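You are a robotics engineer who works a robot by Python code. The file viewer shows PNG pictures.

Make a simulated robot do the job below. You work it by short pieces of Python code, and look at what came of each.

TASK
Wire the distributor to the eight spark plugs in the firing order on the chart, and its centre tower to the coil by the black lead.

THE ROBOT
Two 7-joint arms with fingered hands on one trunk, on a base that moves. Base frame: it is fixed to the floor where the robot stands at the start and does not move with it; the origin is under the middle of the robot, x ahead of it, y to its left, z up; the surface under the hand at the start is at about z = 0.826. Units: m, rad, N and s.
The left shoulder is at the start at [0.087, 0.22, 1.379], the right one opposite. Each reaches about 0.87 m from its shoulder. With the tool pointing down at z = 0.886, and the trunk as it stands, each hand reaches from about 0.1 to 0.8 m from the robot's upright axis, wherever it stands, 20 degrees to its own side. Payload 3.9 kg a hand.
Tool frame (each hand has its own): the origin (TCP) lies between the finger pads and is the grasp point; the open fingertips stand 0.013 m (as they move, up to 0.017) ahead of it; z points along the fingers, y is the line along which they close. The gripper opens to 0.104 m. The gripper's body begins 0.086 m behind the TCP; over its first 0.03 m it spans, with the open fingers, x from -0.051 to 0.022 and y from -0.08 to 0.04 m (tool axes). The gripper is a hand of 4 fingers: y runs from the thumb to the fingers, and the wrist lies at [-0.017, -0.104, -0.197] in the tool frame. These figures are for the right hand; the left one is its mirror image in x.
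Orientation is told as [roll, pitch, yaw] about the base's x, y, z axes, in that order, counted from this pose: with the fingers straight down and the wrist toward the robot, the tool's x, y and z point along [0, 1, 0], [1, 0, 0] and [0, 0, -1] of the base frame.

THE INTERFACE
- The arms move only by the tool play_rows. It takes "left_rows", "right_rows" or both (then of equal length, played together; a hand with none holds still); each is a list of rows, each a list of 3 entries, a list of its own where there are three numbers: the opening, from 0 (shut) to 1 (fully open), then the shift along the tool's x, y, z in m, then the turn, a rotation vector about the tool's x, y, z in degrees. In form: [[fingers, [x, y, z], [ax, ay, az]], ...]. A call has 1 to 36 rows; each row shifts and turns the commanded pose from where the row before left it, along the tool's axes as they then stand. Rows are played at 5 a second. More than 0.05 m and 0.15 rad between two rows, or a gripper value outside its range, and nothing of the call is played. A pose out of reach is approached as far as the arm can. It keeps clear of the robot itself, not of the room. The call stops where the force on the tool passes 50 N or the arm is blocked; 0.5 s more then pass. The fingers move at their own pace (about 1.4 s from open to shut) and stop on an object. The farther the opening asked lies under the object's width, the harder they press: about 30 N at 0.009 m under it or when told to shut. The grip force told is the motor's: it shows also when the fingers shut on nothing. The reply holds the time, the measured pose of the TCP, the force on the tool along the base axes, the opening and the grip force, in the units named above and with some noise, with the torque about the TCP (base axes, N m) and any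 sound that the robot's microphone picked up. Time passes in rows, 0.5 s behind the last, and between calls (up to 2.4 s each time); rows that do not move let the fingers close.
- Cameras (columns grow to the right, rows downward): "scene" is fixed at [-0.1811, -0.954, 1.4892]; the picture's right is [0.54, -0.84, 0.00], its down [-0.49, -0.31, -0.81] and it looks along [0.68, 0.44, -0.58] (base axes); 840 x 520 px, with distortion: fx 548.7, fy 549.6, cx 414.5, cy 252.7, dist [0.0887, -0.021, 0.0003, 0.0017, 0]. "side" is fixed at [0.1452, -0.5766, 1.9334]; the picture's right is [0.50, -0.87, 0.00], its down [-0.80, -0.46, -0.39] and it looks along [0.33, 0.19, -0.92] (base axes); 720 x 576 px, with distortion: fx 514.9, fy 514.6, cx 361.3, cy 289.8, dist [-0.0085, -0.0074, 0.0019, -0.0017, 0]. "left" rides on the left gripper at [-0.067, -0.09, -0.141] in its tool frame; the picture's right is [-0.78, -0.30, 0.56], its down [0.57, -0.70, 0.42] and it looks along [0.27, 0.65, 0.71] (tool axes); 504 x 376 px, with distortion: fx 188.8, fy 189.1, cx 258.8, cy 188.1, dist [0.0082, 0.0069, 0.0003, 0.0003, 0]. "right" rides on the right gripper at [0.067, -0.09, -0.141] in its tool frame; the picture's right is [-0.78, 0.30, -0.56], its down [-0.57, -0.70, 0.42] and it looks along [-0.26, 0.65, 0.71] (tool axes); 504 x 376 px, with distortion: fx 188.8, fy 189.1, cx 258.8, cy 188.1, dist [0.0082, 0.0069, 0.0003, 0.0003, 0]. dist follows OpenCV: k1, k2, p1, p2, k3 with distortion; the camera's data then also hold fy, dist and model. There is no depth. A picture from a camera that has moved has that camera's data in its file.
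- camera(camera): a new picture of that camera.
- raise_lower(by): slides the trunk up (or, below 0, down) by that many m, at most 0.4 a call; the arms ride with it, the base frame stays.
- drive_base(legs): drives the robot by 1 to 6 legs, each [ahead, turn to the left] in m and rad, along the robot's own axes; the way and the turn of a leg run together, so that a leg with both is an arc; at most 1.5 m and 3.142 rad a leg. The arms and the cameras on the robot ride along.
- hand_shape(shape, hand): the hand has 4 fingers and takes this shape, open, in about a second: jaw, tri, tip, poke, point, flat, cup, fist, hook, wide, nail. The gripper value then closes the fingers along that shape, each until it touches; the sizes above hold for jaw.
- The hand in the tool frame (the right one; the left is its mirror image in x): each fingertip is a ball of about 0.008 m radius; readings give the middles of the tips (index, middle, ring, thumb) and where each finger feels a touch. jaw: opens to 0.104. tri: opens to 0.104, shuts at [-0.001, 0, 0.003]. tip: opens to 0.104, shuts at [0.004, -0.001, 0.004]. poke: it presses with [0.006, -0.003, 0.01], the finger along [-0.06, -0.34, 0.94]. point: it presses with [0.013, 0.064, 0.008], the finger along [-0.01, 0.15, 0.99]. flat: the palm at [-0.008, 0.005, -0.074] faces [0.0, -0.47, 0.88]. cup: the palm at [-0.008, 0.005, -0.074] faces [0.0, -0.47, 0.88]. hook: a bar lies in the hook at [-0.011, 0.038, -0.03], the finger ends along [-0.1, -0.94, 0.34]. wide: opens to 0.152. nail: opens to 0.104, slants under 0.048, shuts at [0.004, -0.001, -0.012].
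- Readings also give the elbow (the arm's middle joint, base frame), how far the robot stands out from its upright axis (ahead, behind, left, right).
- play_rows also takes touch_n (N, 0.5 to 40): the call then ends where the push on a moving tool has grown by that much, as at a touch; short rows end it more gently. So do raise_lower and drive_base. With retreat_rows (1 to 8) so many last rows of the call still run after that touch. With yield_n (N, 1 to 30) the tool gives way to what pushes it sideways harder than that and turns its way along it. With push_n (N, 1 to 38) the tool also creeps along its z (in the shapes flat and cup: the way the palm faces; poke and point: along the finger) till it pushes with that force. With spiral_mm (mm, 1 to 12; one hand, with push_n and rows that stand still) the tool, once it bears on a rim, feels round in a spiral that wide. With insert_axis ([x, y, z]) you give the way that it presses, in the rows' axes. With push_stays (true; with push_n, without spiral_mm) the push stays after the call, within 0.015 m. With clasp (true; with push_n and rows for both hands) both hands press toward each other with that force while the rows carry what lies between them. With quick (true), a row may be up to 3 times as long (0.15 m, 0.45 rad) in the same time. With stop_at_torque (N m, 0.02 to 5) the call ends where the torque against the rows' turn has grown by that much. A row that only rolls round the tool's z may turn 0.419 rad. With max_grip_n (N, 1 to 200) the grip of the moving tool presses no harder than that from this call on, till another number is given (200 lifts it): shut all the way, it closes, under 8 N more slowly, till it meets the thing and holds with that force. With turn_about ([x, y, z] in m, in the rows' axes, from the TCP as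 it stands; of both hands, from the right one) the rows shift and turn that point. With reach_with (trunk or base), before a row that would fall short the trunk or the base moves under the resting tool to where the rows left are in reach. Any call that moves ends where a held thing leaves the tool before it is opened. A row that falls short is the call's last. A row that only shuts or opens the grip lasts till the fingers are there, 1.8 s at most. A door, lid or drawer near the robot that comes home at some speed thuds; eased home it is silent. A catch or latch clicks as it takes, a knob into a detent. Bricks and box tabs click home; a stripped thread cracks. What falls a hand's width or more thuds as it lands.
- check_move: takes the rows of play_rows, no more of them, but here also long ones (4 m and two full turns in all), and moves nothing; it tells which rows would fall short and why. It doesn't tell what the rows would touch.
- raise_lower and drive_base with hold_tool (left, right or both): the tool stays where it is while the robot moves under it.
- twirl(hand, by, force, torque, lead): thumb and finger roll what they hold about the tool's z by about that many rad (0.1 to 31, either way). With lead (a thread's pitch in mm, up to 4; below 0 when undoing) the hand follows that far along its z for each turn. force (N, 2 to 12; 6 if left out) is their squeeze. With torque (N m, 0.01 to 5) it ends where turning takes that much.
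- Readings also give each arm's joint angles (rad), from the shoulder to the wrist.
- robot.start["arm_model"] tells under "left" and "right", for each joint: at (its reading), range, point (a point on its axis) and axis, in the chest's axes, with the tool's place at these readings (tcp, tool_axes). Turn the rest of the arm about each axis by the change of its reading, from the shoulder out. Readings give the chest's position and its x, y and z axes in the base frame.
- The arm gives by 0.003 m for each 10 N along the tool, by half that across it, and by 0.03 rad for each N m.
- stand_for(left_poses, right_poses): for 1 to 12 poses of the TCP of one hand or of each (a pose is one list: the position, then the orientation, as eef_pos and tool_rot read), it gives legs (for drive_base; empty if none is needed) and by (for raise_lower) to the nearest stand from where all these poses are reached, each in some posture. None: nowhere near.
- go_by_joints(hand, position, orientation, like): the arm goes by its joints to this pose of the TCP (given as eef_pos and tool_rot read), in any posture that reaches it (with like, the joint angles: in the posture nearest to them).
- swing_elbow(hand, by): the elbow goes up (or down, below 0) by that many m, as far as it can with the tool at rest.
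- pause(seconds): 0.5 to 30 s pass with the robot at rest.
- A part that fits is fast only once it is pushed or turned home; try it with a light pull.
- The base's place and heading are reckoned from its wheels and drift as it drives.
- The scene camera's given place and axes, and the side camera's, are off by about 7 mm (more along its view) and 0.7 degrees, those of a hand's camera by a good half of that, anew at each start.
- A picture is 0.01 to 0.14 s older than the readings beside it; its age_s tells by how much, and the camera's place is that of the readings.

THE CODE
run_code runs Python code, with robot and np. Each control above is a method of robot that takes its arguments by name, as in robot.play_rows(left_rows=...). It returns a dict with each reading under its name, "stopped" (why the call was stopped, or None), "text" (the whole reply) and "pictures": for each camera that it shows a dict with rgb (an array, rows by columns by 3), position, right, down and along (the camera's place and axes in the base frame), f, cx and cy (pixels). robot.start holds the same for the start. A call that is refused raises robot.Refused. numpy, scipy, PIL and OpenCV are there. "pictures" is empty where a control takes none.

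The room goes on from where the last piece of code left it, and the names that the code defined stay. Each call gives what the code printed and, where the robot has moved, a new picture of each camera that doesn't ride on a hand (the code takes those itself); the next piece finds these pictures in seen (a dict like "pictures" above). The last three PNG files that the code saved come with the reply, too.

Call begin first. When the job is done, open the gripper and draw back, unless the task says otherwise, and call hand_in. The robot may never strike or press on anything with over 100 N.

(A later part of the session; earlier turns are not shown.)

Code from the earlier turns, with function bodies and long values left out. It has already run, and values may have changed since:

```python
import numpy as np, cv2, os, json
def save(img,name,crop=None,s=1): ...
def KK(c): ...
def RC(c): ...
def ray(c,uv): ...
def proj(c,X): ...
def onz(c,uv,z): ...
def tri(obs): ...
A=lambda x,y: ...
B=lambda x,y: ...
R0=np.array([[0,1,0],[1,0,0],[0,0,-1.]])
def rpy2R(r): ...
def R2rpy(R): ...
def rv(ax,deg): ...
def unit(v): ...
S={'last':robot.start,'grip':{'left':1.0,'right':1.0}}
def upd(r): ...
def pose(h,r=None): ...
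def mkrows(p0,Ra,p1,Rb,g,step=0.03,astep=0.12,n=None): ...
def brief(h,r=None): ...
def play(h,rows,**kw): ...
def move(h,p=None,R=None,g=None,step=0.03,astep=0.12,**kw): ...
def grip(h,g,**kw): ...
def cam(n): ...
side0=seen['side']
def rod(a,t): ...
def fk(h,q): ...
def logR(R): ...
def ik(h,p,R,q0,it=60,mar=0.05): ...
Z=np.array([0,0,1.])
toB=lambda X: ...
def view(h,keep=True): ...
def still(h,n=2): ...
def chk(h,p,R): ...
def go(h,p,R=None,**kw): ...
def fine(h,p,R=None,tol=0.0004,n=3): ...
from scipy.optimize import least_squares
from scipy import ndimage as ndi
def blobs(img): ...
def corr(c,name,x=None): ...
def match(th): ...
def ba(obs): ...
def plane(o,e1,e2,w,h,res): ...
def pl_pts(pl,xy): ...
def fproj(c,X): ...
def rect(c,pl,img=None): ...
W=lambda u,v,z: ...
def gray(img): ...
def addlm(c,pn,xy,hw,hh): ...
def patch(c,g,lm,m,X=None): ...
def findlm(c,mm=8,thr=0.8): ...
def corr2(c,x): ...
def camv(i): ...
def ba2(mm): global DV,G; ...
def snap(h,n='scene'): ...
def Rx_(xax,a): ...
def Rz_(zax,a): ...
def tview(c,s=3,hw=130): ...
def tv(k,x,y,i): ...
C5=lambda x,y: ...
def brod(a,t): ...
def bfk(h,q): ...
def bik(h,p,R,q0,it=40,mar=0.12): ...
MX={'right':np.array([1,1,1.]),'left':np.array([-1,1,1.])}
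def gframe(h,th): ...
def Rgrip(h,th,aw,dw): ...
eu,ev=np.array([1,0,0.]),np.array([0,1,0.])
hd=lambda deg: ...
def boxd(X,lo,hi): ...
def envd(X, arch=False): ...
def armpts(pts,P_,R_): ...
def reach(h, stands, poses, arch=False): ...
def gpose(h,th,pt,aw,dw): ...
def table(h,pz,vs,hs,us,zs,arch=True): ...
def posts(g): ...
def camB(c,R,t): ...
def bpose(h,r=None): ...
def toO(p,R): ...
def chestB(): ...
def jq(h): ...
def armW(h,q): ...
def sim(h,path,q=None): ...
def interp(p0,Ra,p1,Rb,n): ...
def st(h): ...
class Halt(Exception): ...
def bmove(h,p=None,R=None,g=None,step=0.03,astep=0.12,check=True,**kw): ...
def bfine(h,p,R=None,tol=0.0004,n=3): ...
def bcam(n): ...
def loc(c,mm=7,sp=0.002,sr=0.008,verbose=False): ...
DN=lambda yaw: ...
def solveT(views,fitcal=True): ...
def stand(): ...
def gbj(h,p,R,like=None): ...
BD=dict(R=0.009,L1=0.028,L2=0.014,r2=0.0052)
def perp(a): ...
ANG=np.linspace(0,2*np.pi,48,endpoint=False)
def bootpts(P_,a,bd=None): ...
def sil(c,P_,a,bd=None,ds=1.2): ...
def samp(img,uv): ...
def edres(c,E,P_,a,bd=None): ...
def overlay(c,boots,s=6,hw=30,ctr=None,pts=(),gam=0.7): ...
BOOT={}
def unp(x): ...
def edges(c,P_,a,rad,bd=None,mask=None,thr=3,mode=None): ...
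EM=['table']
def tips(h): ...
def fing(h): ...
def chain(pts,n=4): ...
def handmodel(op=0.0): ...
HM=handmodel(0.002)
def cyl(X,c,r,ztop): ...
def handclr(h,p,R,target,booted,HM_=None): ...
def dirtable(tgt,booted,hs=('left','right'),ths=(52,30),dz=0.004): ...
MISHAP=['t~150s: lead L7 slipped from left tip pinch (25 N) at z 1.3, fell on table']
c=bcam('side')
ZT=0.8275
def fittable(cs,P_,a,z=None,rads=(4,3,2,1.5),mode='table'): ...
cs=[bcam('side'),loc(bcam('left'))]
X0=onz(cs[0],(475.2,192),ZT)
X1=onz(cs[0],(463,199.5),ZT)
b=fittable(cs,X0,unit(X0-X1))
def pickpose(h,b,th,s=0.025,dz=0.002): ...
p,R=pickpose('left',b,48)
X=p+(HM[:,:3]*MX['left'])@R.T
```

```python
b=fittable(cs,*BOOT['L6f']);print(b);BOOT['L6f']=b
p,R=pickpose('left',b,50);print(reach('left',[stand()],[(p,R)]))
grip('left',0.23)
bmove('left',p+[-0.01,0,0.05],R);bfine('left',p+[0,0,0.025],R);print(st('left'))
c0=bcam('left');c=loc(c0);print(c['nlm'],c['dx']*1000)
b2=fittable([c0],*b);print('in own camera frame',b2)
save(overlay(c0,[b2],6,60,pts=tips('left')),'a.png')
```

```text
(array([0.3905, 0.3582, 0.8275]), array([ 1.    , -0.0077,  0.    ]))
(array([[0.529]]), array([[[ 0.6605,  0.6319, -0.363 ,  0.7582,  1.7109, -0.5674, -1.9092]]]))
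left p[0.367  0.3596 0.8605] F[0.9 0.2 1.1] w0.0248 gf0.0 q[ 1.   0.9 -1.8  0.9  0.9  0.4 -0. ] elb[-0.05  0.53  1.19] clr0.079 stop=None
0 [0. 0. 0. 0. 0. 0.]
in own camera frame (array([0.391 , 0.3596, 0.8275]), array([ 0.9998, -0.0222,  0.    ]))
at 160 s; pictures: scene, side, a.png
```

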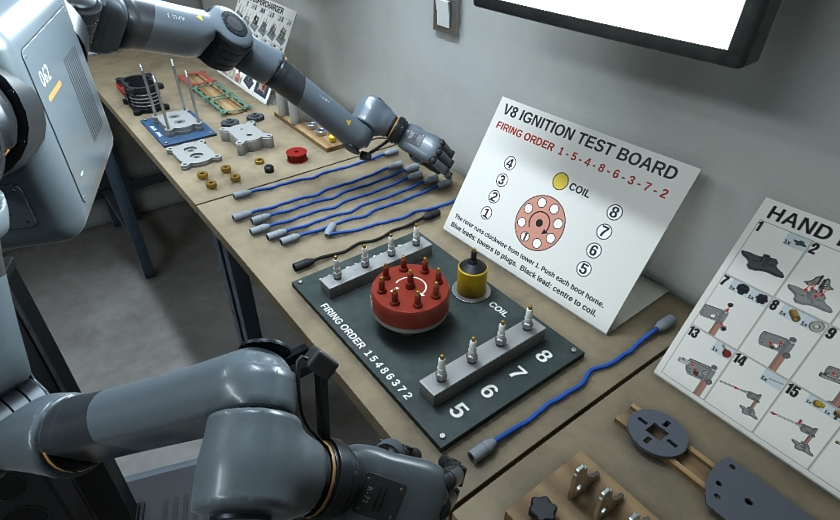

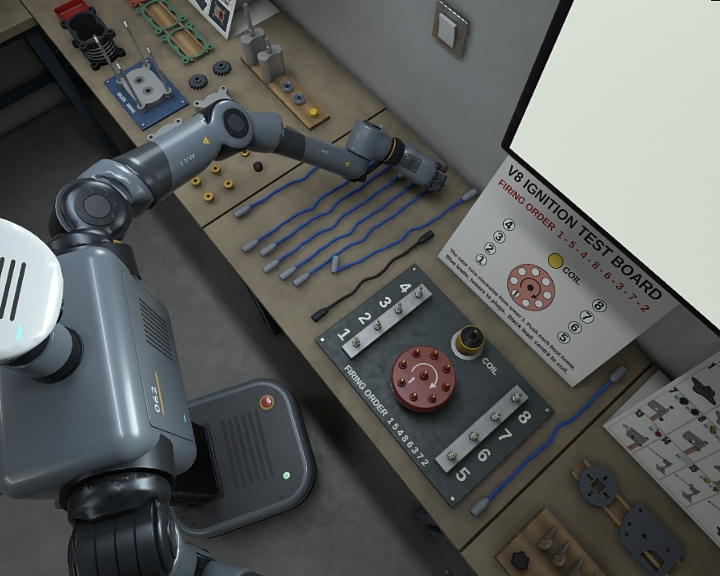

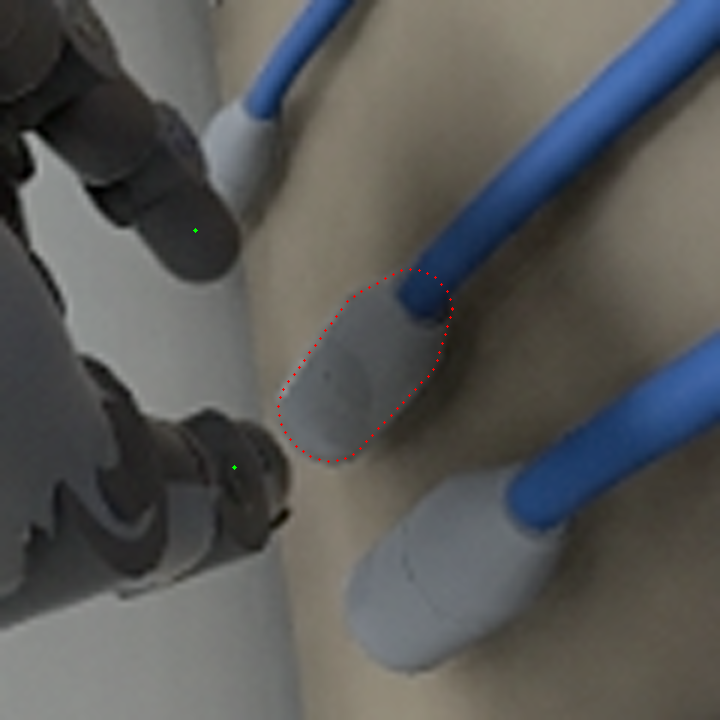

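```python
def pick_tip(h,b,th=50,F=10,g=0.21,s=0.025):
    p,R=pickpose(h,b,th,s);grip(h,g)
    bfine(h,p+[0,0,0.012],R)
    r=bmove(h,p+[0,0,-0.004],R,step=0.002,touch_n=1.5,check=False);print(st(h)[:70],fing(h),tips(h)[:,2])
    grip(h,0.0,max_grip_n=F);still(h,3);print(st(h)[:70],fing(h))
    p1,R1=bpose(h);bmove(h,p1+[0,0,0.02],R,step=0.005);still(h);print(st(h)[:70],fing(h))
pick_tip('left',(b2[0],unit(b2[1]+eu)))
ims=[]
for i in range(4):
    ims.append(overlay(bcam('left'),[],5,36,ctr=bpose('left')[0]))
    upd(robot.pause(seconds=10));print(S['last']['left_grip_width'],fing('left'))
save(np.hstack(ims),'a.png')
```

```text
STOPPED stopped in row 8 (left hand): the force on the tool changed by as much as was asked; the commanded pose now lies on the row's line, as far along as the tool got
left p[0.368  0.3586 0.8378] F[ 1.  -0.7 -0.1] w0.0214 gf0.0 q[ 1.   0 tips [-0.0085, 0.018, 0.0047] [-0.0003, -0.0185, 0.0035] touch [None, None, None, [-0.0045, -0.0344, -0.0098]] [0.8322 0.8315]
left p[0.368  0.3583 0.8373] F[-0.4 -0.9 -0.2] w0.0126 gf9.8 q[ 1.   0 tips [-0.0078, 0.0129, 0.0043] [0.0007, -0.0144, 0.002] touch [[-0.0064, 0.0082, 0.0032], None, None, [-0.0019, -0.0079, 0.0043]]
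left p[0.3667 0.3597 0.8552] F[ 0.2 -0.  -0.1] w0.0117 gf9.9 q[ 1.   0 tips [-0.0078, 0.0129, 0.0043] [0.0002, -0.0141, 0.0037] touch [[-0.007, 0.0085, 0.0038], None, None, [-0.0024, -0.0088, 0.0038]]
0.0117 tips [-0.0078, 0.0129, 0.0043] [0.0013, -0.0144, 0.0024] touch [[-0.0069, 0.0086, 0.0038], None, None, [-0.0019, -0.0079, 0.0039]]
0.0117 tips [-0.0078, 0.0129, 0.0043] [0.0002, -0.0137, 0.0034] touch [[-0.0071, 0.0085, 0.0035], None, None, [-0.0035, -0.0077, 0.0036]]
0.012 tips [-0.0078, 0.0129, 0.0043] [0.0005, -0.0149, 0.0013] touch [[-0.0066, 0.0078, 0.0047], None, None, [-0.0036, -0.0082, 0.004]]
0.012 tips [-0.0078, 0.0129, 0.0043] [0.0005, -0.0149, 0.0013] touch [[-0.0062, 0.0086, 0.0039], None, None, [-0.0036, -0.0078, 0.0047]]
at 209 s; pictures: scene, side, a.png
```

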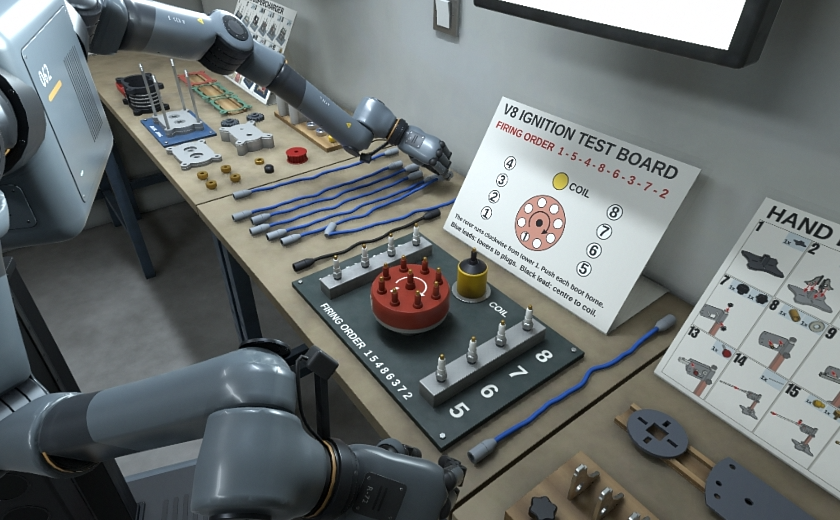

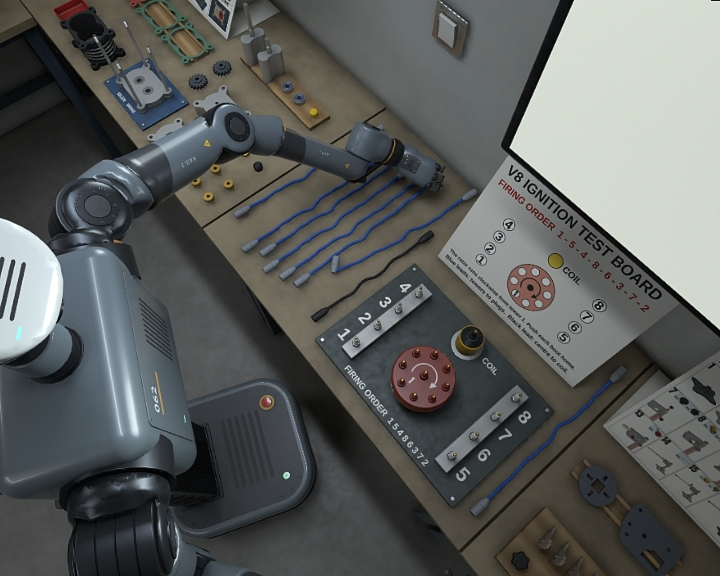

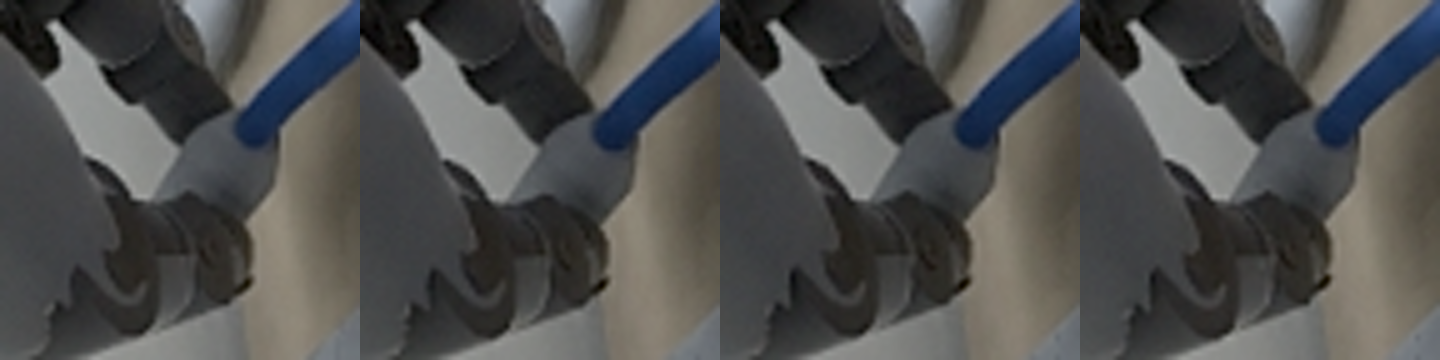

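```python
p,R=bpose('left');bmove('left',p+[0,0,-0.0175],R,step=0.004,check=False);grip('left',0.21);bmove('left',p+[0,0,0.01],R,step=0.01)
PPT=np.array([-0.0012,0.0012,0.0035])
def tframe(h,th):
    t=np.radians(th);return np.array([-np.sin(t),0,np.cos(t)])*MX[h],np.array([np.cos(t),0,np.sin(t)])*MX[h]
def Rfrom(a,d,aw,dw):
    aw=unit(aw);dw=unit(dw-(dw@aw)*aw);d=unit(d-(d@a)*a);return np.array([aw,dw,np.cross(aw,dw)]).T@np.array([a,d,np.cross(a,d)])
def tpose(h,th,pt,aw,dw): R=Rfrom(*tframe(h,th),aw,dw);return np.array(pt,float)-R@(PPT*MX[h]),R
for z in(0.95,1.0):
  for uv in[(0.05,0.35),(0.0,0.3),(0.1,0.33)]:
    print(uv,z,'R',reach('right',[stand()],[tpose('right',25,[*uv,z],-Z,hd(d)) for d in(0,30,60,90,120)],True)[0].round(2),
      'L',reach('left',[stand()],[gpose('left',50,[*uv,z+0.39],hd(d),-Z) for d in(0,-30,-60,-90)],True)[0].round(2))
upd(robot.hand_shape(shape='tri',hand='right'));grip('right',0.4)
bmove('right',[-0.17,-0.1,1.05],tpose('right',25,[0,0,0],-Z,hd(60))[1]);print(st('right'))
bmove('right',[-0.12,0.2,1.03],tpose('right',25,[0,0,0],-Z,hd(60))[1]);print(st('right'))
```

```text
(0.05, 0.35) 0.95 R [[-1.04  0.23  0.44  0.19  0.09]] L [[0.21 0.54 0.58 0.12]]
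(0.0, 0.3) 0.95 R [[-1.05  0.16  0.53  0.1  -0.15]] L [[0.18 0.46 0.66 0.29]]
(0.1, 0.33) 0.95 R [[-1.06  0.27  0.27 -0.02 -0.  ]] L [[ 0.39  0.75  0.48 -1.01]]
(0.05, 0.35) 1.0 R [[-1.04  0.21  0.5   0.35  0.48]] L [[ 0.27  0.73  0.47 -1.01]]
(0.0, 0.3) 1.0 R [[-1.07  0.12  0.45  0.32  0.15]] L [[0.33 0.57 0.61 0.21]]
(0.1, 0.33) 1.0 R [[-1.03  0.28  0.5   0.33  0.35]] L [[ 0.5   0.79  0.39 -1.02]]
Traceback (most recent call last):
  File "code37", line 14, in <module>
    bmove('right',[-0.17,-0.1,1.05],tpose('right',25,[0,0,0],-Z,hd(60))[1]);print(st('right'))
    ~~~~~^^^^^^^^^^^^^^^^^^^^^^^^^^^^^^^^^^^^^^^^^^^^^^^^^^^^^^^^^^^^^^^^^^
  File "code21", line 26, in bmove
    if 'every row' not in t: raise Halt('not moved: '+t)
                             ^^^^^^^^^^^^^^^^^^^^^^^^^^^
Halt: not moved: right hand would fall short: row 5 (row 5: joint 1, 4 at its end (1 is at the shoulder); short by 0.042 m and 0.14 rad; another posture of the arm reaches the last pose; with reach_with the robot looks for a place from which the rows are in reach)
at 216 s; pictures: scene, side
```

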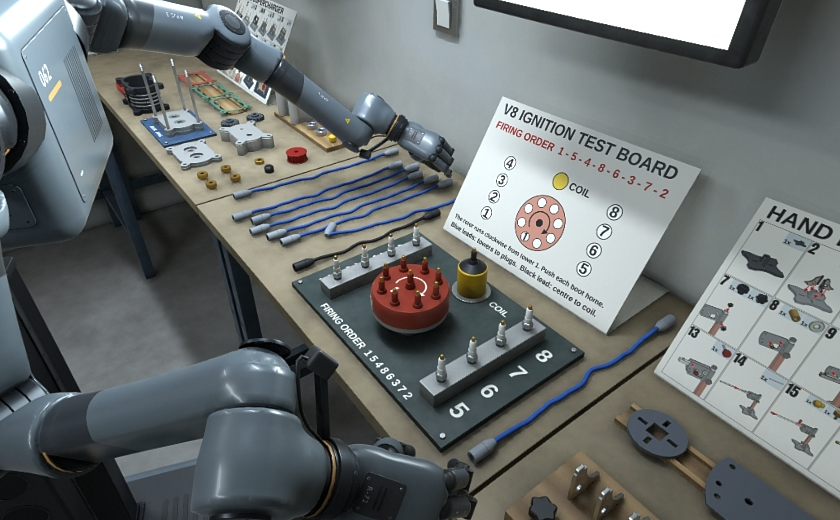

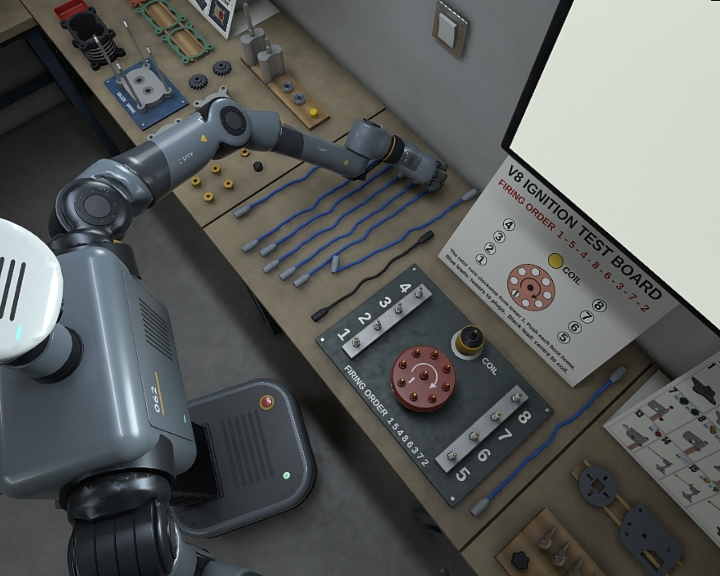

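```python
Rw=tpose('right',25,[0,0,0],-Z,hd(65))[1]
for p in[[-0.08,-0.27,1.06],[0.02,0.0,1.04],[0.03,0.24,1.02]]:
    bmove('right',p,Rw);print(st('right'))
c=loc(bcam('right'));print(c['nlm'],c['dx']*1000)
save(c['rgb'],'a.png',s=1.5)
```

```text
right p[-0.0821 -0.2703  1.0614] F[-0.3 -0.  -0.3] w0.0405 gf0.1 q[ 0.2  0.6  0.3  2.   0.9 -1.5  0.4] elb[-0.47 -0.15  1.05] clr0.266 stop=None
right p[ 0.0203 -0.0024  1.0389] F[ 0.  -0.4 -1.1] w0.0405 gf0.1 q[ 0.3  0.3 -0.4  2.1  0.3 -1.5  0.9] elb[-0.41 -0.08  1.02] clr0.190 stop=None
right p[0.0309 0.242  1.0185] F[-0.1 -0.3  0.5] w0.0405 gf0.0 q[ 0.6  0.2 -1.1  2.   0.1 -1.5  1.6] elb[-0.31 -0.05  1.05] clr0.173 stop=None
36 [-0.8706  0.0098 -0.2411 -0.6533  0.3758  0.3077]
at 222 s; pictures: scene, side, a.png
```

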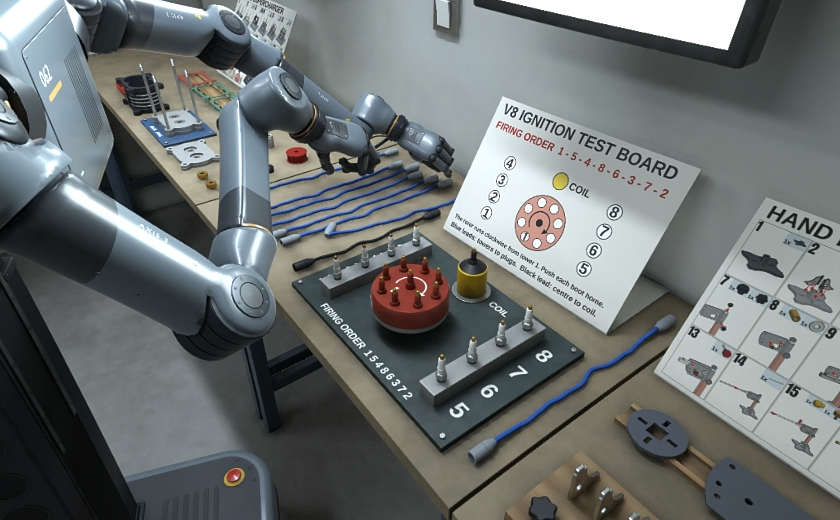

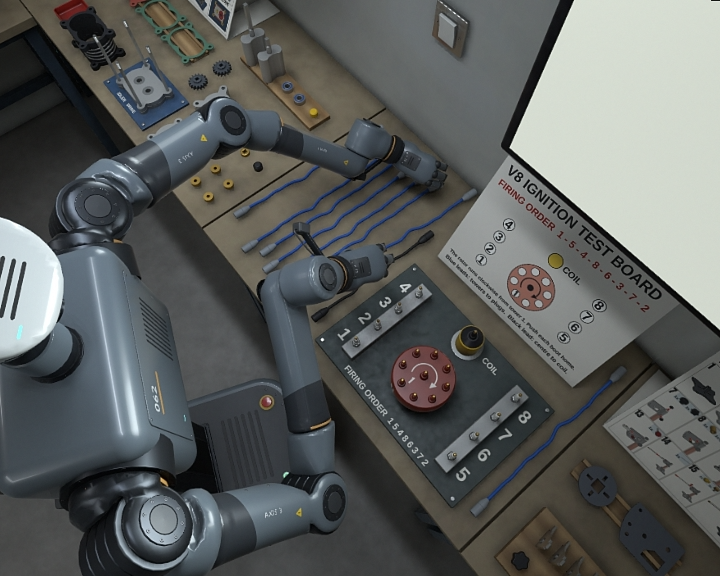

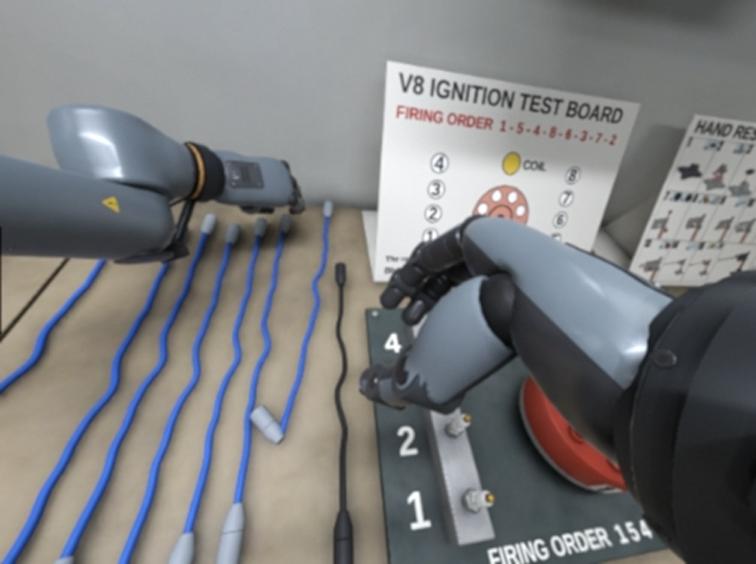

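```python
p,R=bpose('left');bmove('left',p+[0,0,0.015],R);still('left')
c0=bcam('left');b2=fittable([c0],*b2);print(b2)
pick_tip('left',(b2[0],unit(b2[1]+eu)),F=8,g=0.2)
def held(h): return S['last'][h+'_grip_width']>0.006
def path(h,wps,step=0.03,astep=0.12,**kw):
    p0,Ra=bpose(h);rows=[];pp=[]
    for p,R in wps:
        p=np.array(p,float);rows+=mkrows(*toO(p0,Ra),*toO(p,R),S['grip'][h],step,astep);pp+=interp(p0,Ra,p,R,3);p0,Ra=p,R
    qs,e,cl=sim(h,pp)
    if cl<0.005: raise Halt(f'not moved: clearance {cl:.3f}')
    if len(rows)<=36:
        t=robot.check_move(**{h+'_rows':rows})['text'].split('\n')[0]
        if 'every row' not in t: raise Halt('not moved: '+t)
    r=play(h,rows,**kw)
    if r['stopped']: raise Halt(r['stopped'])
    return r
p,R=bpose('left');Rl=lambda y:rv(Z,y)@R
path('left',[([0.335,0.36,0.98],R),([0.26,0.365,1.12],Rl(-10)),([0.17,0.37,1.22],Rl(-20)),([0.12,0.37,1.27],Rl(-30))],0.03)
print(st('left'),fing('left'))
path('left',[([0.10,0.37,1.30],Rl(-30)),([0.10,0.37,1.38],Rl(-30))],0.012)
print(st('left'),fing('left'))
cs=[bcam('right'),bcam('scene'),bcam('left')]
save(np.hstack([cs[0]['rgb'],cs[2]['rgb']]),'a.png',s=1.5)
```

```text
(array([0.3867, 0.3581, 0.8275]), array([ 0.9984, -0.0563,  0.    ]))
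STOPPED stopped in row 8 (left hand): the force on the tool changed by as much as was asked; the commanded pose now lies on the row's line, as far along as the tool got
left p[0.3656 0.3583 0.8358] F[ 0.3 -0.4  0.8] w0.0206 gf0.1 q[ 1.   0 tips [-0.0082, 0.0186, 0.0038] [0.0003, -0.0186, 0.0031] touch [None, None, None, [-0.0046, -0.0337, -0.0106]] [0.8311 0.8302]
left p[0.3656 0.3583 0.8355] F[ 0.1 -0.3 -0.3] w0.0114 gf8.0 q[ 1.   0 tips [-0.008, 0.0117, 0.0035] [0.0012, -0.0147, 0.003] touch [[-0.0074, 0.0073, 0.0054], None, None, [-0.002, -0.0101, 0.004]]
left p[0.3631 0.3585 0.8563] F[ 0.2 -0.2  0. ] w0.0109 gf8.4 q[ 1.   0 tips [-0.008, 0.0117, 0.0035] [0.0012, -0.0147, 0.003] touch [[-0.0075, 0.0076, 0.0036], None, None, [-0.0019, -0.0105, 0.0046]]
STOPPED stopped in row 19 (left hand): the held thing left the tool; the commanded pose is now the measured one
Traceback (most recent call last):
  File "code39", line 19, in <module>
    path('left',[([0.335,0.36,0.98],R),([0.26,0.365,1.12],Rl(-10)),([0.17,0.37,1.22],Rl(-20)),([0.12,0.37,1.27],Rl(-30))],0.03)
    ~~~~^^^^^^^^^^^^^^^^^^^^^^^^^^^^^^^^^^^^^^^^^^^^^^^^^^^^^^^^^^^^^^^^^^^^^^^^^^^^^^^^^^^^^^^^^^^^^^^^^^^^^^^^^^^^^^^^^^^^^^^
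  File "code39", line 16, in path
    if r['stopped']: raise Halt(r['stopped'])
                     ^^^^^^^^^^^^^^^^^^^^^^^^
Halt: stopped in row 19 (left hand): the held thing left the tool; the commanded pose is now the measured one
at 238 s; pictures: scene, side
```

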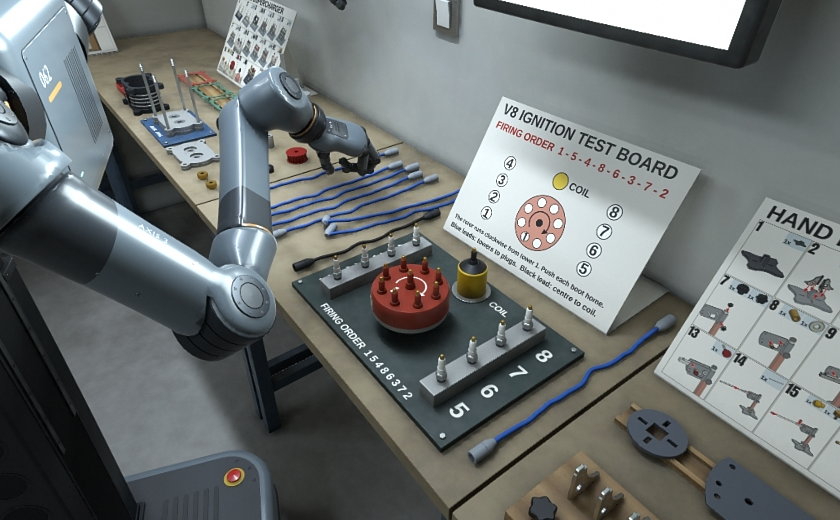

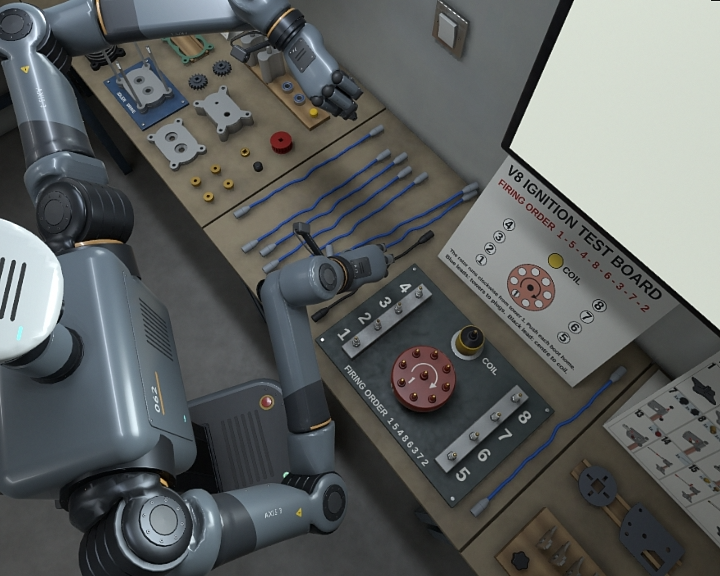

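```python
MISHAP.append('t~238s: lead L6 slipped from left tip pinch (8 N) at z 1.26, fell on table')
upd(robot.hand_shape(shape='tri',hand='left'));grip('left',0.24)
c=loc(bcam('right'));print(c['nlm'])
def topview(c,u0=-0.16,u1=0.46,v0=0.2,v1=0.64,z=0.8275,res=0.0006):
    pl=plane([u1,v1,z],-ev,-eu,int((v1-v0)/res),int((u1-u0)/res),res);im=rect(c,pl).copy()
    for u in np.arange(np.ceil(u0*10)/10,u1,0.1): y=int((u1-u)/res);cv2.line(im,(0,y),(12,y),(255,255,0),1);cv2.putText(im,f'{u:.1f}',(14,y+4),0,0.45,(255,255,0),1)
    for v in np.arange(np.ceil(v0*10)/10,v1,0.1): x=int((v1-v)/res);cv2.line(im,(x,0),(x,12),(255,255,0),1);cv2.putText(im,f'{v:.1f}',(x-12,26),0,0.45,(255,255,0),1)
    return im
save(topview(c,u0=-0.13,v1=0.55,res=0.0007),'a.png')
near=[-0.085,0.4,0.83]
for h in('left','right'):
  for nm,aw in[('index-side cable',-eu),('ring-side cable',eu)]:
    for stn in[stand(),(-0.55,0.3,-20,1.37),(-0.55,0.3,0,1.3),(-0.55,0.3,25,1.3),(-0.55,0.5,0,1.3),(-0.55,0.6,-25,1.3)]:
        print(h,nm,np.round(stn,2),reach(h,[stn],[tpose(h,90,[-0.085,v,0.83],aw,-Z) for v in(0.26,0.35,0.43,0.5,0.6)])[0].round(2))
```

```text
35
left index-side cable [ -0.47   0.27 -20.51   1.27] [[0.12 0.25 0.31 0.41 0.41]]
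left index-side cable [ -0.55   0.3  -20.     1.37] [[0.13 0.45 0.49 0.55 0.62]]
left index-side cable [-0.55  0.3   0.    1.3 ] [[0.13 0.34 0.36 0.4  0.5 ]]
left index-side cable [-0.55  0.3  25.    1.3 ] [[-1.07  0.12  0.25  0.28  0.27]]
left index-side cable [-0.55  0.5   0.    1.3 ] [[-1.09 -1.04  0.26  0.33  0.35]]
left index-side cable [ -0.55   0.6  -25.     1.3 ] [[-1.07 -1.01  0.29  0.29  0.31]]
left ring-side cable [ -0.47   0.27 -20.51   1.27] [[0.56 0.53 0.6  0.53 0.65]]
left ring-side cable [ -0.55   0.3  -20.     1.37] [[0.91 0.91 0.92 0.91 0.92]]
left ring-side cable [-0.55  0.3   0.    1.3 ] [[0.9  0.91 0.92 0.92 0.91]]
left ring-side cable [-0.55  0.3  25.    1.3 ] [[0.43 0.67 0.82 0.92 0.9 ]]
left ring-side cable [-0.55  0.5   0.    1.3 ] [[0.44 0.75 0.88 0.91 0.91]]
left ring-side cable [ -0.55   0.6  -25.     1.3 ] [[0.77 0.91 0.73 0.63 0.82]]
right index-side cable [ -0.47   0.27 -20.51   1.27] [[-1.03 -1.04 -1.1  -1.15 -1.23]]
right index-side cable [ -0.55   0.3  -20.     1.37] [[-1.01 -1.08 -1.12 -1.17 -1.25]]
right index-side cable [-0.55  0.3   0.    1.3 ] [[ 0.33  0.33 -1.02 -1.07 -1.13]]
right index-side cable [-0.55  0.3  25.    1.3 ] [[ 0.33  0.3   0.29  0.29 -1.05]]
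right index-side cable [-0.55  0.5   0.    1.3 ] [[0.43 0.37 0.34 0.33 0.12]]
right index-side cable [ -0.55   0.6  -25.     1.3 ] [[ 0.32  0.27  0.27  0.23 -1.03]]
right ring-side cable [ -0.47   0.27 -20.51   1.27] [[ 0.09  0.57  0.36  0.12 -1.13]]
right ring-side cable [ -0.55   0.3  -20.     1.37] [[ 0.09  0.38 -1.01 -1.05 -1.15]]
right ring-side cable [-0.55  0.3   0.    1.3 ] [[0.09 0.7  0.82 0.59 0.13]]
right ring-side cable [-0.55  0.3  25.    1.3 ] [[0.09 0.7  0.66 0.8  0.91]]
right ring-side cable [-0.55  0.5   0.    1.3 ] [[0.09 0.7  0.91 0.91 0.91]]
right ring-side cable [ -0.55   0.6  -25.     1.3 ] [[0.09 0.7  0.89 0.77 0.54]]
at 243 s; pictures: scene, side, a.png
```

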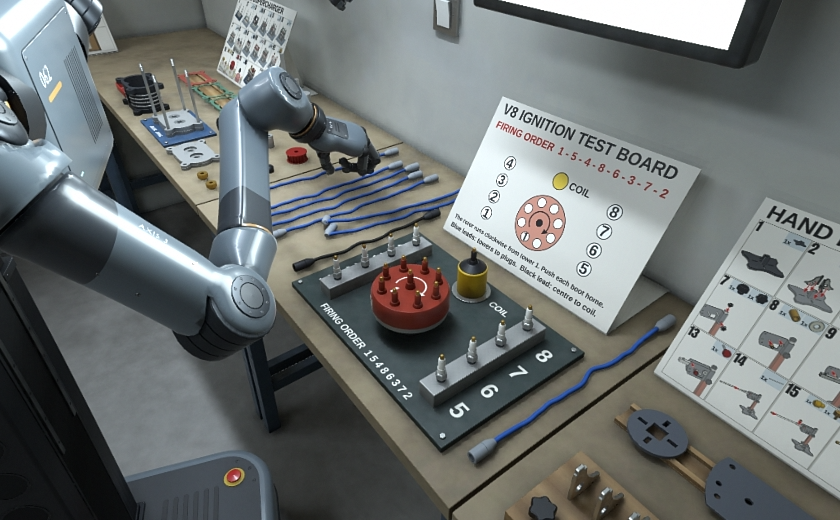

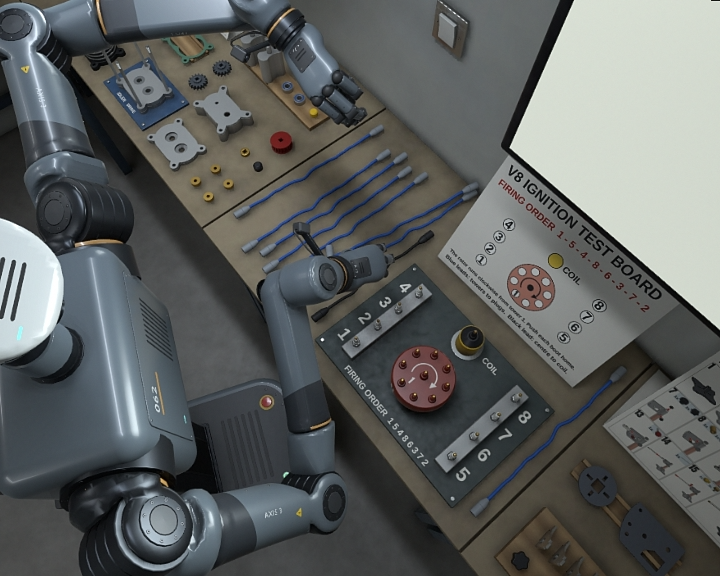

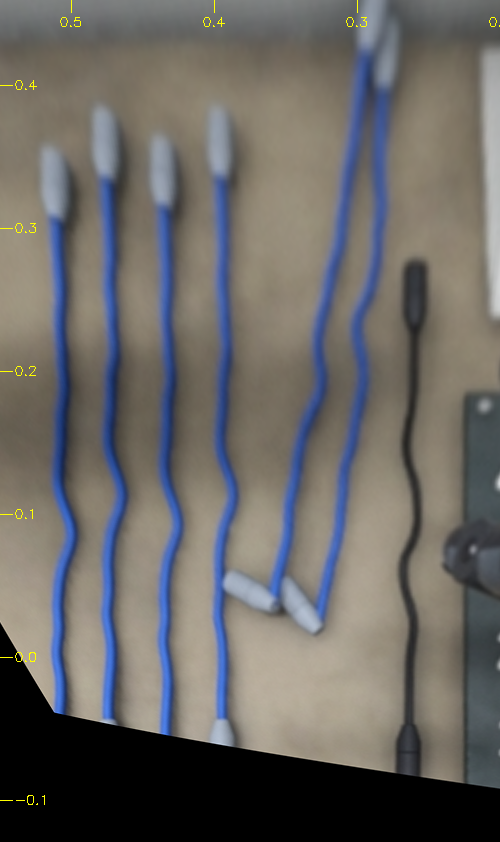

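```python
PPC=np.array([0.0,0.0,0.0037])
def cpose(h,b,s=0.0185,dz=0.001,ring=False):
    R=Rfrom(*tframe(h,90),-b[1] if ring else b[1],-Z);return b[0]-s*b[1]+[0,0,dz]-R@PPC,R
b=(np.array([-0.0897,-0.2578,ZT]),-eu)
p,R=cpose('right',b);print(reach('right',[stand()],[(p,R),(p+[0,0,0.05],R)]))
bmove('left',[0.12,0.4,1.15],tpose('left',25,[0,0,0],-Z,hd(-90))[1]);print(st('left'))
grip('right',0.26)
path('right',[([0.02,0.0,1.05],Rw),([-0.03,-0.2,1.05],rv(Z,-60)@R0)]);print(st('right'))
path('right',[(p+[0,0,0.15],R)]);print(st('right'))
path('right',[(p+[0,0,0.035],R)]);bfine('right',p+[0,0,0.035],R);print(st('right'))
c0=bcam('right');c=loc(c0);print(c['nlm'],c['dx']*1000)
b2=fittable([c0],*b);print(b2)
save(overlay(c0,[b2],5,70,pts=tips('right')),'a.png')
```

```text
(array([[0.0815, 0.4643]]), array([[[ 0.2451, -0.097 ,  0.1362,  1.4219, -0.7146, -1.3905,  1.1999],
        [ 0.7247,  1.1271, -1.2007,  1.8048,  0.6138, -1.5428,  2.1953]]]))
left p[0.1208 0.4015 1.1514] F[0.5 0.1 0.4] w0.0258 gf0.0 q[ 0.2  2.5 -0.6  2.2 -0.2  0.2  3. ] elb[-0.26  0.63  1.49] clr0.315 stop=None
right p[-0.0314 -0.1996  1.0501] F[ 0.4 -0.1 -0.1] w0.0254 gf0.0 q[ 0.5  0.9 -0.5  2.   0.4 -1.8  1.4] elb[-0.41 -0.21  1.12] clr0.223 stop=None
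right p[-0.0708 -0.2601  0.9815] F[-0.3  0.3  0.2] w0.0254 gf0.0 q[ 0.4  0.8 -0.5  1.9  0.3 -1.9  1.7] elb[-0.42 -0.2   1.1 ] clr0.156 stop=None
right p[-0.0726 -0.2565  0.8671] F[ 0.6  0.4 -0.5] w0.0254 gf0.1 q[ 0.3  0.7 -0.6  1.7  0.2 -1.7  1.8] elb[-0.44 -0.18  1.07] clr0.042 stop=None
3 [ 1.6146  0.5576  0.398  -1.257   7.6379 -1.757 ]
(array([-0.0872, -0.2593,  0.8275]), array([-0.9994, -0.0356,  0.    ]))
at 257 s; pictures: scene, side, a.png
```

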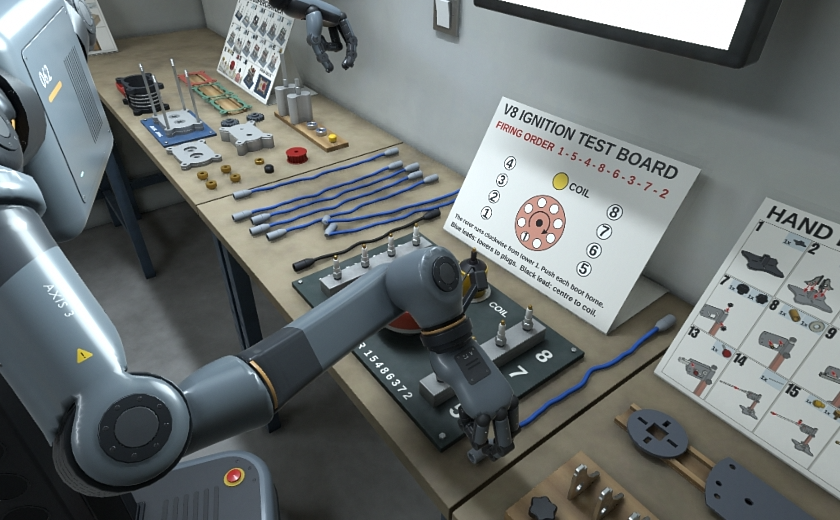

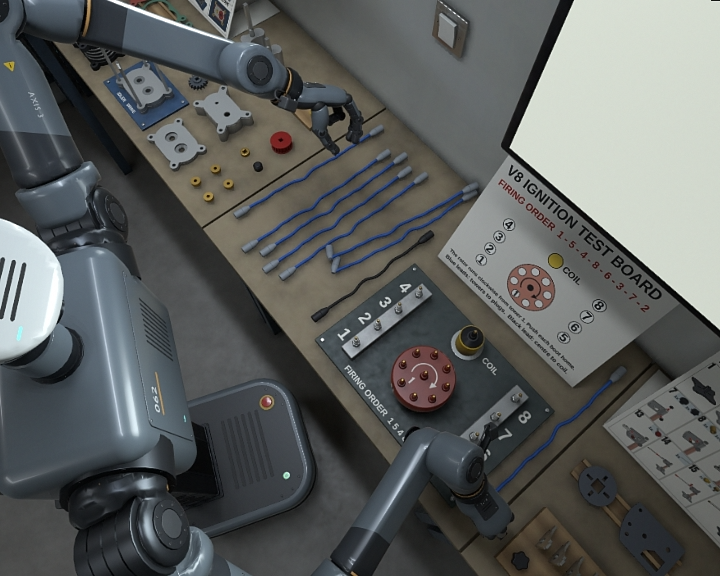

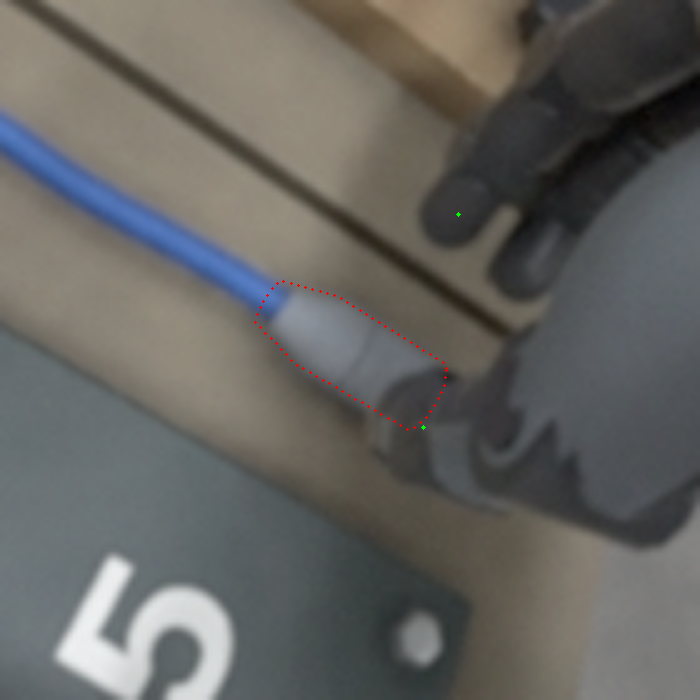

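```python
def rearpred(c,P_,a,o,e):
    Q=P_-a*(BD['L1']+BD['L2']);e1,e2=perp(a);cir=np.cos(ANG)[:,None]*e1+np.sin(ANG)[:,None]*e2
    behind=(c['position']-Q)@a<0
    t=(fproj(c,Q+(0.0035 if behind else BD['r2'])*cir)-o)@e
    return t.min() if behind else t.max()
def rearobs(c,P_,a,rad=6):
    Q=P_-a*(BD['L1']+BD['L2']);o=fproj(c,Q);e=fproj(c,Q-a*0.005)-o;L_=np.linalg.norm(e)
    if L_<0.8: return None
    e/=L_;t0=rearpred(c,P_,a,o,e);s=t0+np.arange(-rad,rad+.01,0.25);n=np.array([-e[1],e[0]]);w=0.0012*c['f']/np.linalg.norm(Q-c['position'])
    pr=samp(c['rgb'].astype(np.float32),o+s[None,:,None]*e+np.array([-w,0,w])[:,None,None]*n).mean(0)
    ch=100*(pr[:,2]-pr[:,0])/(pr.mean(1)+20);g=ndi.gaussian_filter1d(ch,2,order=1,mode='nearest')*4;k=g.argmax()
    if g[k]<6 or k in(0,len(s)-1): return None
    return o,e,s[k]
def fingmask(c,hands,grow=1.5):
    cir=[]
    for h in hands:
        p,R=bpose(h);t=np.array(S['last'][h+'_fingertips'])*MX[h];op=-t[3,1]-0.0145
        sp=chain([(t[3],.0085),((0.002,-0.024-op*.8,-0.0163),.011),((0.0035,-0.034-op*.4,-0.0506),.014),((0.003,-0.025,-0.085),.018)],6)
        for i in(0,1):
            if t[i,2]>-0.02: sp+=chain([(t[i],.0085),(t[i]+[0.001,0.0105,-0.014],.0095),(t[i]+[0.002,0.02,-0.036],.011)],4)
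        sp=np.array(sp);X=p+(sp[:,:3]*MX[h])@R.T;cir.append(np.c_[X,sp[:,3]])
    if not cir: return None
    cir=np.vstack(cir);uv=fproj(c,cir[:,:3]);dist=np.linalg.norm(cir[:,:3]-c['position'],axis=1);dep=(cir[:,:3]-c['position'])@c['along'];rr=cir[:,3]*c['f']*dist/dep**2+grow;k=dep>0.02
    return lambda e:(np.linalg.norm(e[:,None]-uv[k][None],axis=2)<rr[k][None]).any(1)
def fitboot(cs,P_,a,table=False,modes='table',masks=None,rads=(4,3,2,1.5),prior=None,z=None):
    modes=[modes]*len(cs) if isinstance(modes,str) else modes;masks=masks or [None]*len(cs);e1,e2=perp(a);M=P_-a*0.021
    def mk(x):
        if table: aa=unit(rv(Z,np.degrees(x[3]))@(a*[1,1,0]));m=M+x[:3];m[2]=ZT if z is None else z
        else: aa=unit(a+x[3]*e1+x[4]*e2);m=M+x[:3]
        return m+aa*0.021,aa
    x=np.zeros(5);sg=np.array(prior or [.02,.02,.02,.3,.3])
    for rad in rads:
        b=mk(x);E=[];RO=[]
        for c,md,mk_ in zip(cs,modes,masks):
            e=edges(c,*b,rad,mask=mk_,mode=md);k=~((e[0]>=96)&(e[1]>=96));E.append(tuple(v[k] for v in e));ro=rearobs(c,*b,rad+2)
            RO.append(None if ro is None or(mk_ is not None and mk_((ro[0]+ro[1]*ro[2])[None])[0]) else ro)
        def f(x):
            b=mk(x);r=[edres(c,e,*b)/0.4 for c,e in zip(cs,E)]+[np.full(8,(rearpred(c,*b,ro[0],ro[1])-ro[2])/0.4) for c,ro in zip(cs,RO) if ro is not None]
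            return np.r_[np.concatenate(r),np.tile(x/sg/2,4)]
        x=least_squares(f,x,loss='cauchy',x_scale=np.array([.001]*3+[.05]*2)).x
    b=mk(x);S['fit']=[(len(e[0]),round(float(np.median(abs(edres(c,e,*b)))),2) if len(e[0]) else None,ro is not None) for c,e,ro in zip(cs,E,RO)]
    return b
b2=fitboot([c0],b2[0]+[-0.002,0,0],b2[1],table=True,masks=[fingmask(c0,['right'])]);print(b2,S['fit'])
im0=overlay(c0,[b2],5,45,pts=tips('right'))
def fing3(h):
    r=S['last'];t=r[h+'_fingertips'];tc=r.get(h+'_touch') or [None]*4;f=lambda v:None if v is None else (np.array(v)*1000).round(1).tolist()
    return f"w{r[h+'_grip_width']} gf{r[h+'_finger_force']} tips {f(t[0])}{f(t[1])}{f(t[3])} touch {f(tc[0])}{f(tc[1])}{f(tc[2])}{f(tc[3])}"
def pick_tri(h,b,F=15,g=0.22,ring=False):
    p,R=cpose(h,b,ring=ring);grip(h,g)
    bfine(h,p+[0,0,0.014],R)
    r=bmove(h,p+[0,0,-0.004],R,step=0.002,touch_n=1.5,check=False);print(st(h)[:70],fing3(h),tips(h)[:,2])
    grip(h,0.0,max_grip_n=F);still(h,3);print(st(h)[:70],fing3(h))
    p1,R1=bpose(h);bmove(h,p1+[0,0,0.02],R,step=0.005,check=False);still(h);print(st(h)[:70],fing3(h))
pick_tri('right',b2)
ims=[overlay(bcam('right'),[],5,45,ctr=bpose('right')[0])]
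upd(robot.pause(seconds=20));print(fing3('right'));ims.append(overlay(bcam('right'),[],5,45,ctr=bpose('right')[0]))
save(np.hstack([im0]+ims),'a.png')
```

```text
(array([-0.0891, -0.2594,  0.8275]), array([-0.9994, -0.0357,  0.    ])) [(51, 0.29, True)]
STOPPED stopped in row 9 (right hand): the force on the tool changed by as much as was asked; the commanded pose now lies on the row's line, as far along as the tool got
right p[-0.07   -0.2588  0.8319] F[ 0.1 -0.4 -0.7] w0.0226 gf0.0 q[ 0. w0.0226 gf0.0 tips [7.4, 19.0, 3.5][-11.3, 18.5, 4.0][-0.2, -19.9, 3.1] touch NoneNoneNoneNone [0.8283 0.8288]
right p[-0.0693 -0.257   0.8317] F[-0.6 -0.3  0.5] w0.0122 gf14.9 q[ 0 w0.0122 gf14.9 tips [8.2, 13.5, 4.2][-12.0, 13.6, 4.4][0.0, -15.0, 1.9] touch [8.1, 8.1, 4.0][-10.8, 6.9, 2.7]None[-0.1, -10.0, 4.1]
right p[-0.0699 -0.2586  0.8512] F[-0.3  0.4 -0.5] w0.0121 gf14.9 q[ 0 w0.0121 gf14.9 tips [8.2, 13.5, 4.2][-12.0, 13.6, 4.4][0.0, -15.0, 1.9] touch [7.9, 7.8, 4.6][-9.9, 7.5, 3.4]None[0.1, -8.9, 4.0]
w0.0126 gf14.6 tips [7.3, 13.3, 3.8][-11.4, 12.8, 2.8][0.3, -15.4, 1.3] touch [8.4, 9.6, 3.9][-11.0, 8.0, 2.5]None[0.0, -8.8, 4.3]
at 285 s; pictures: scene, side, a.png
```

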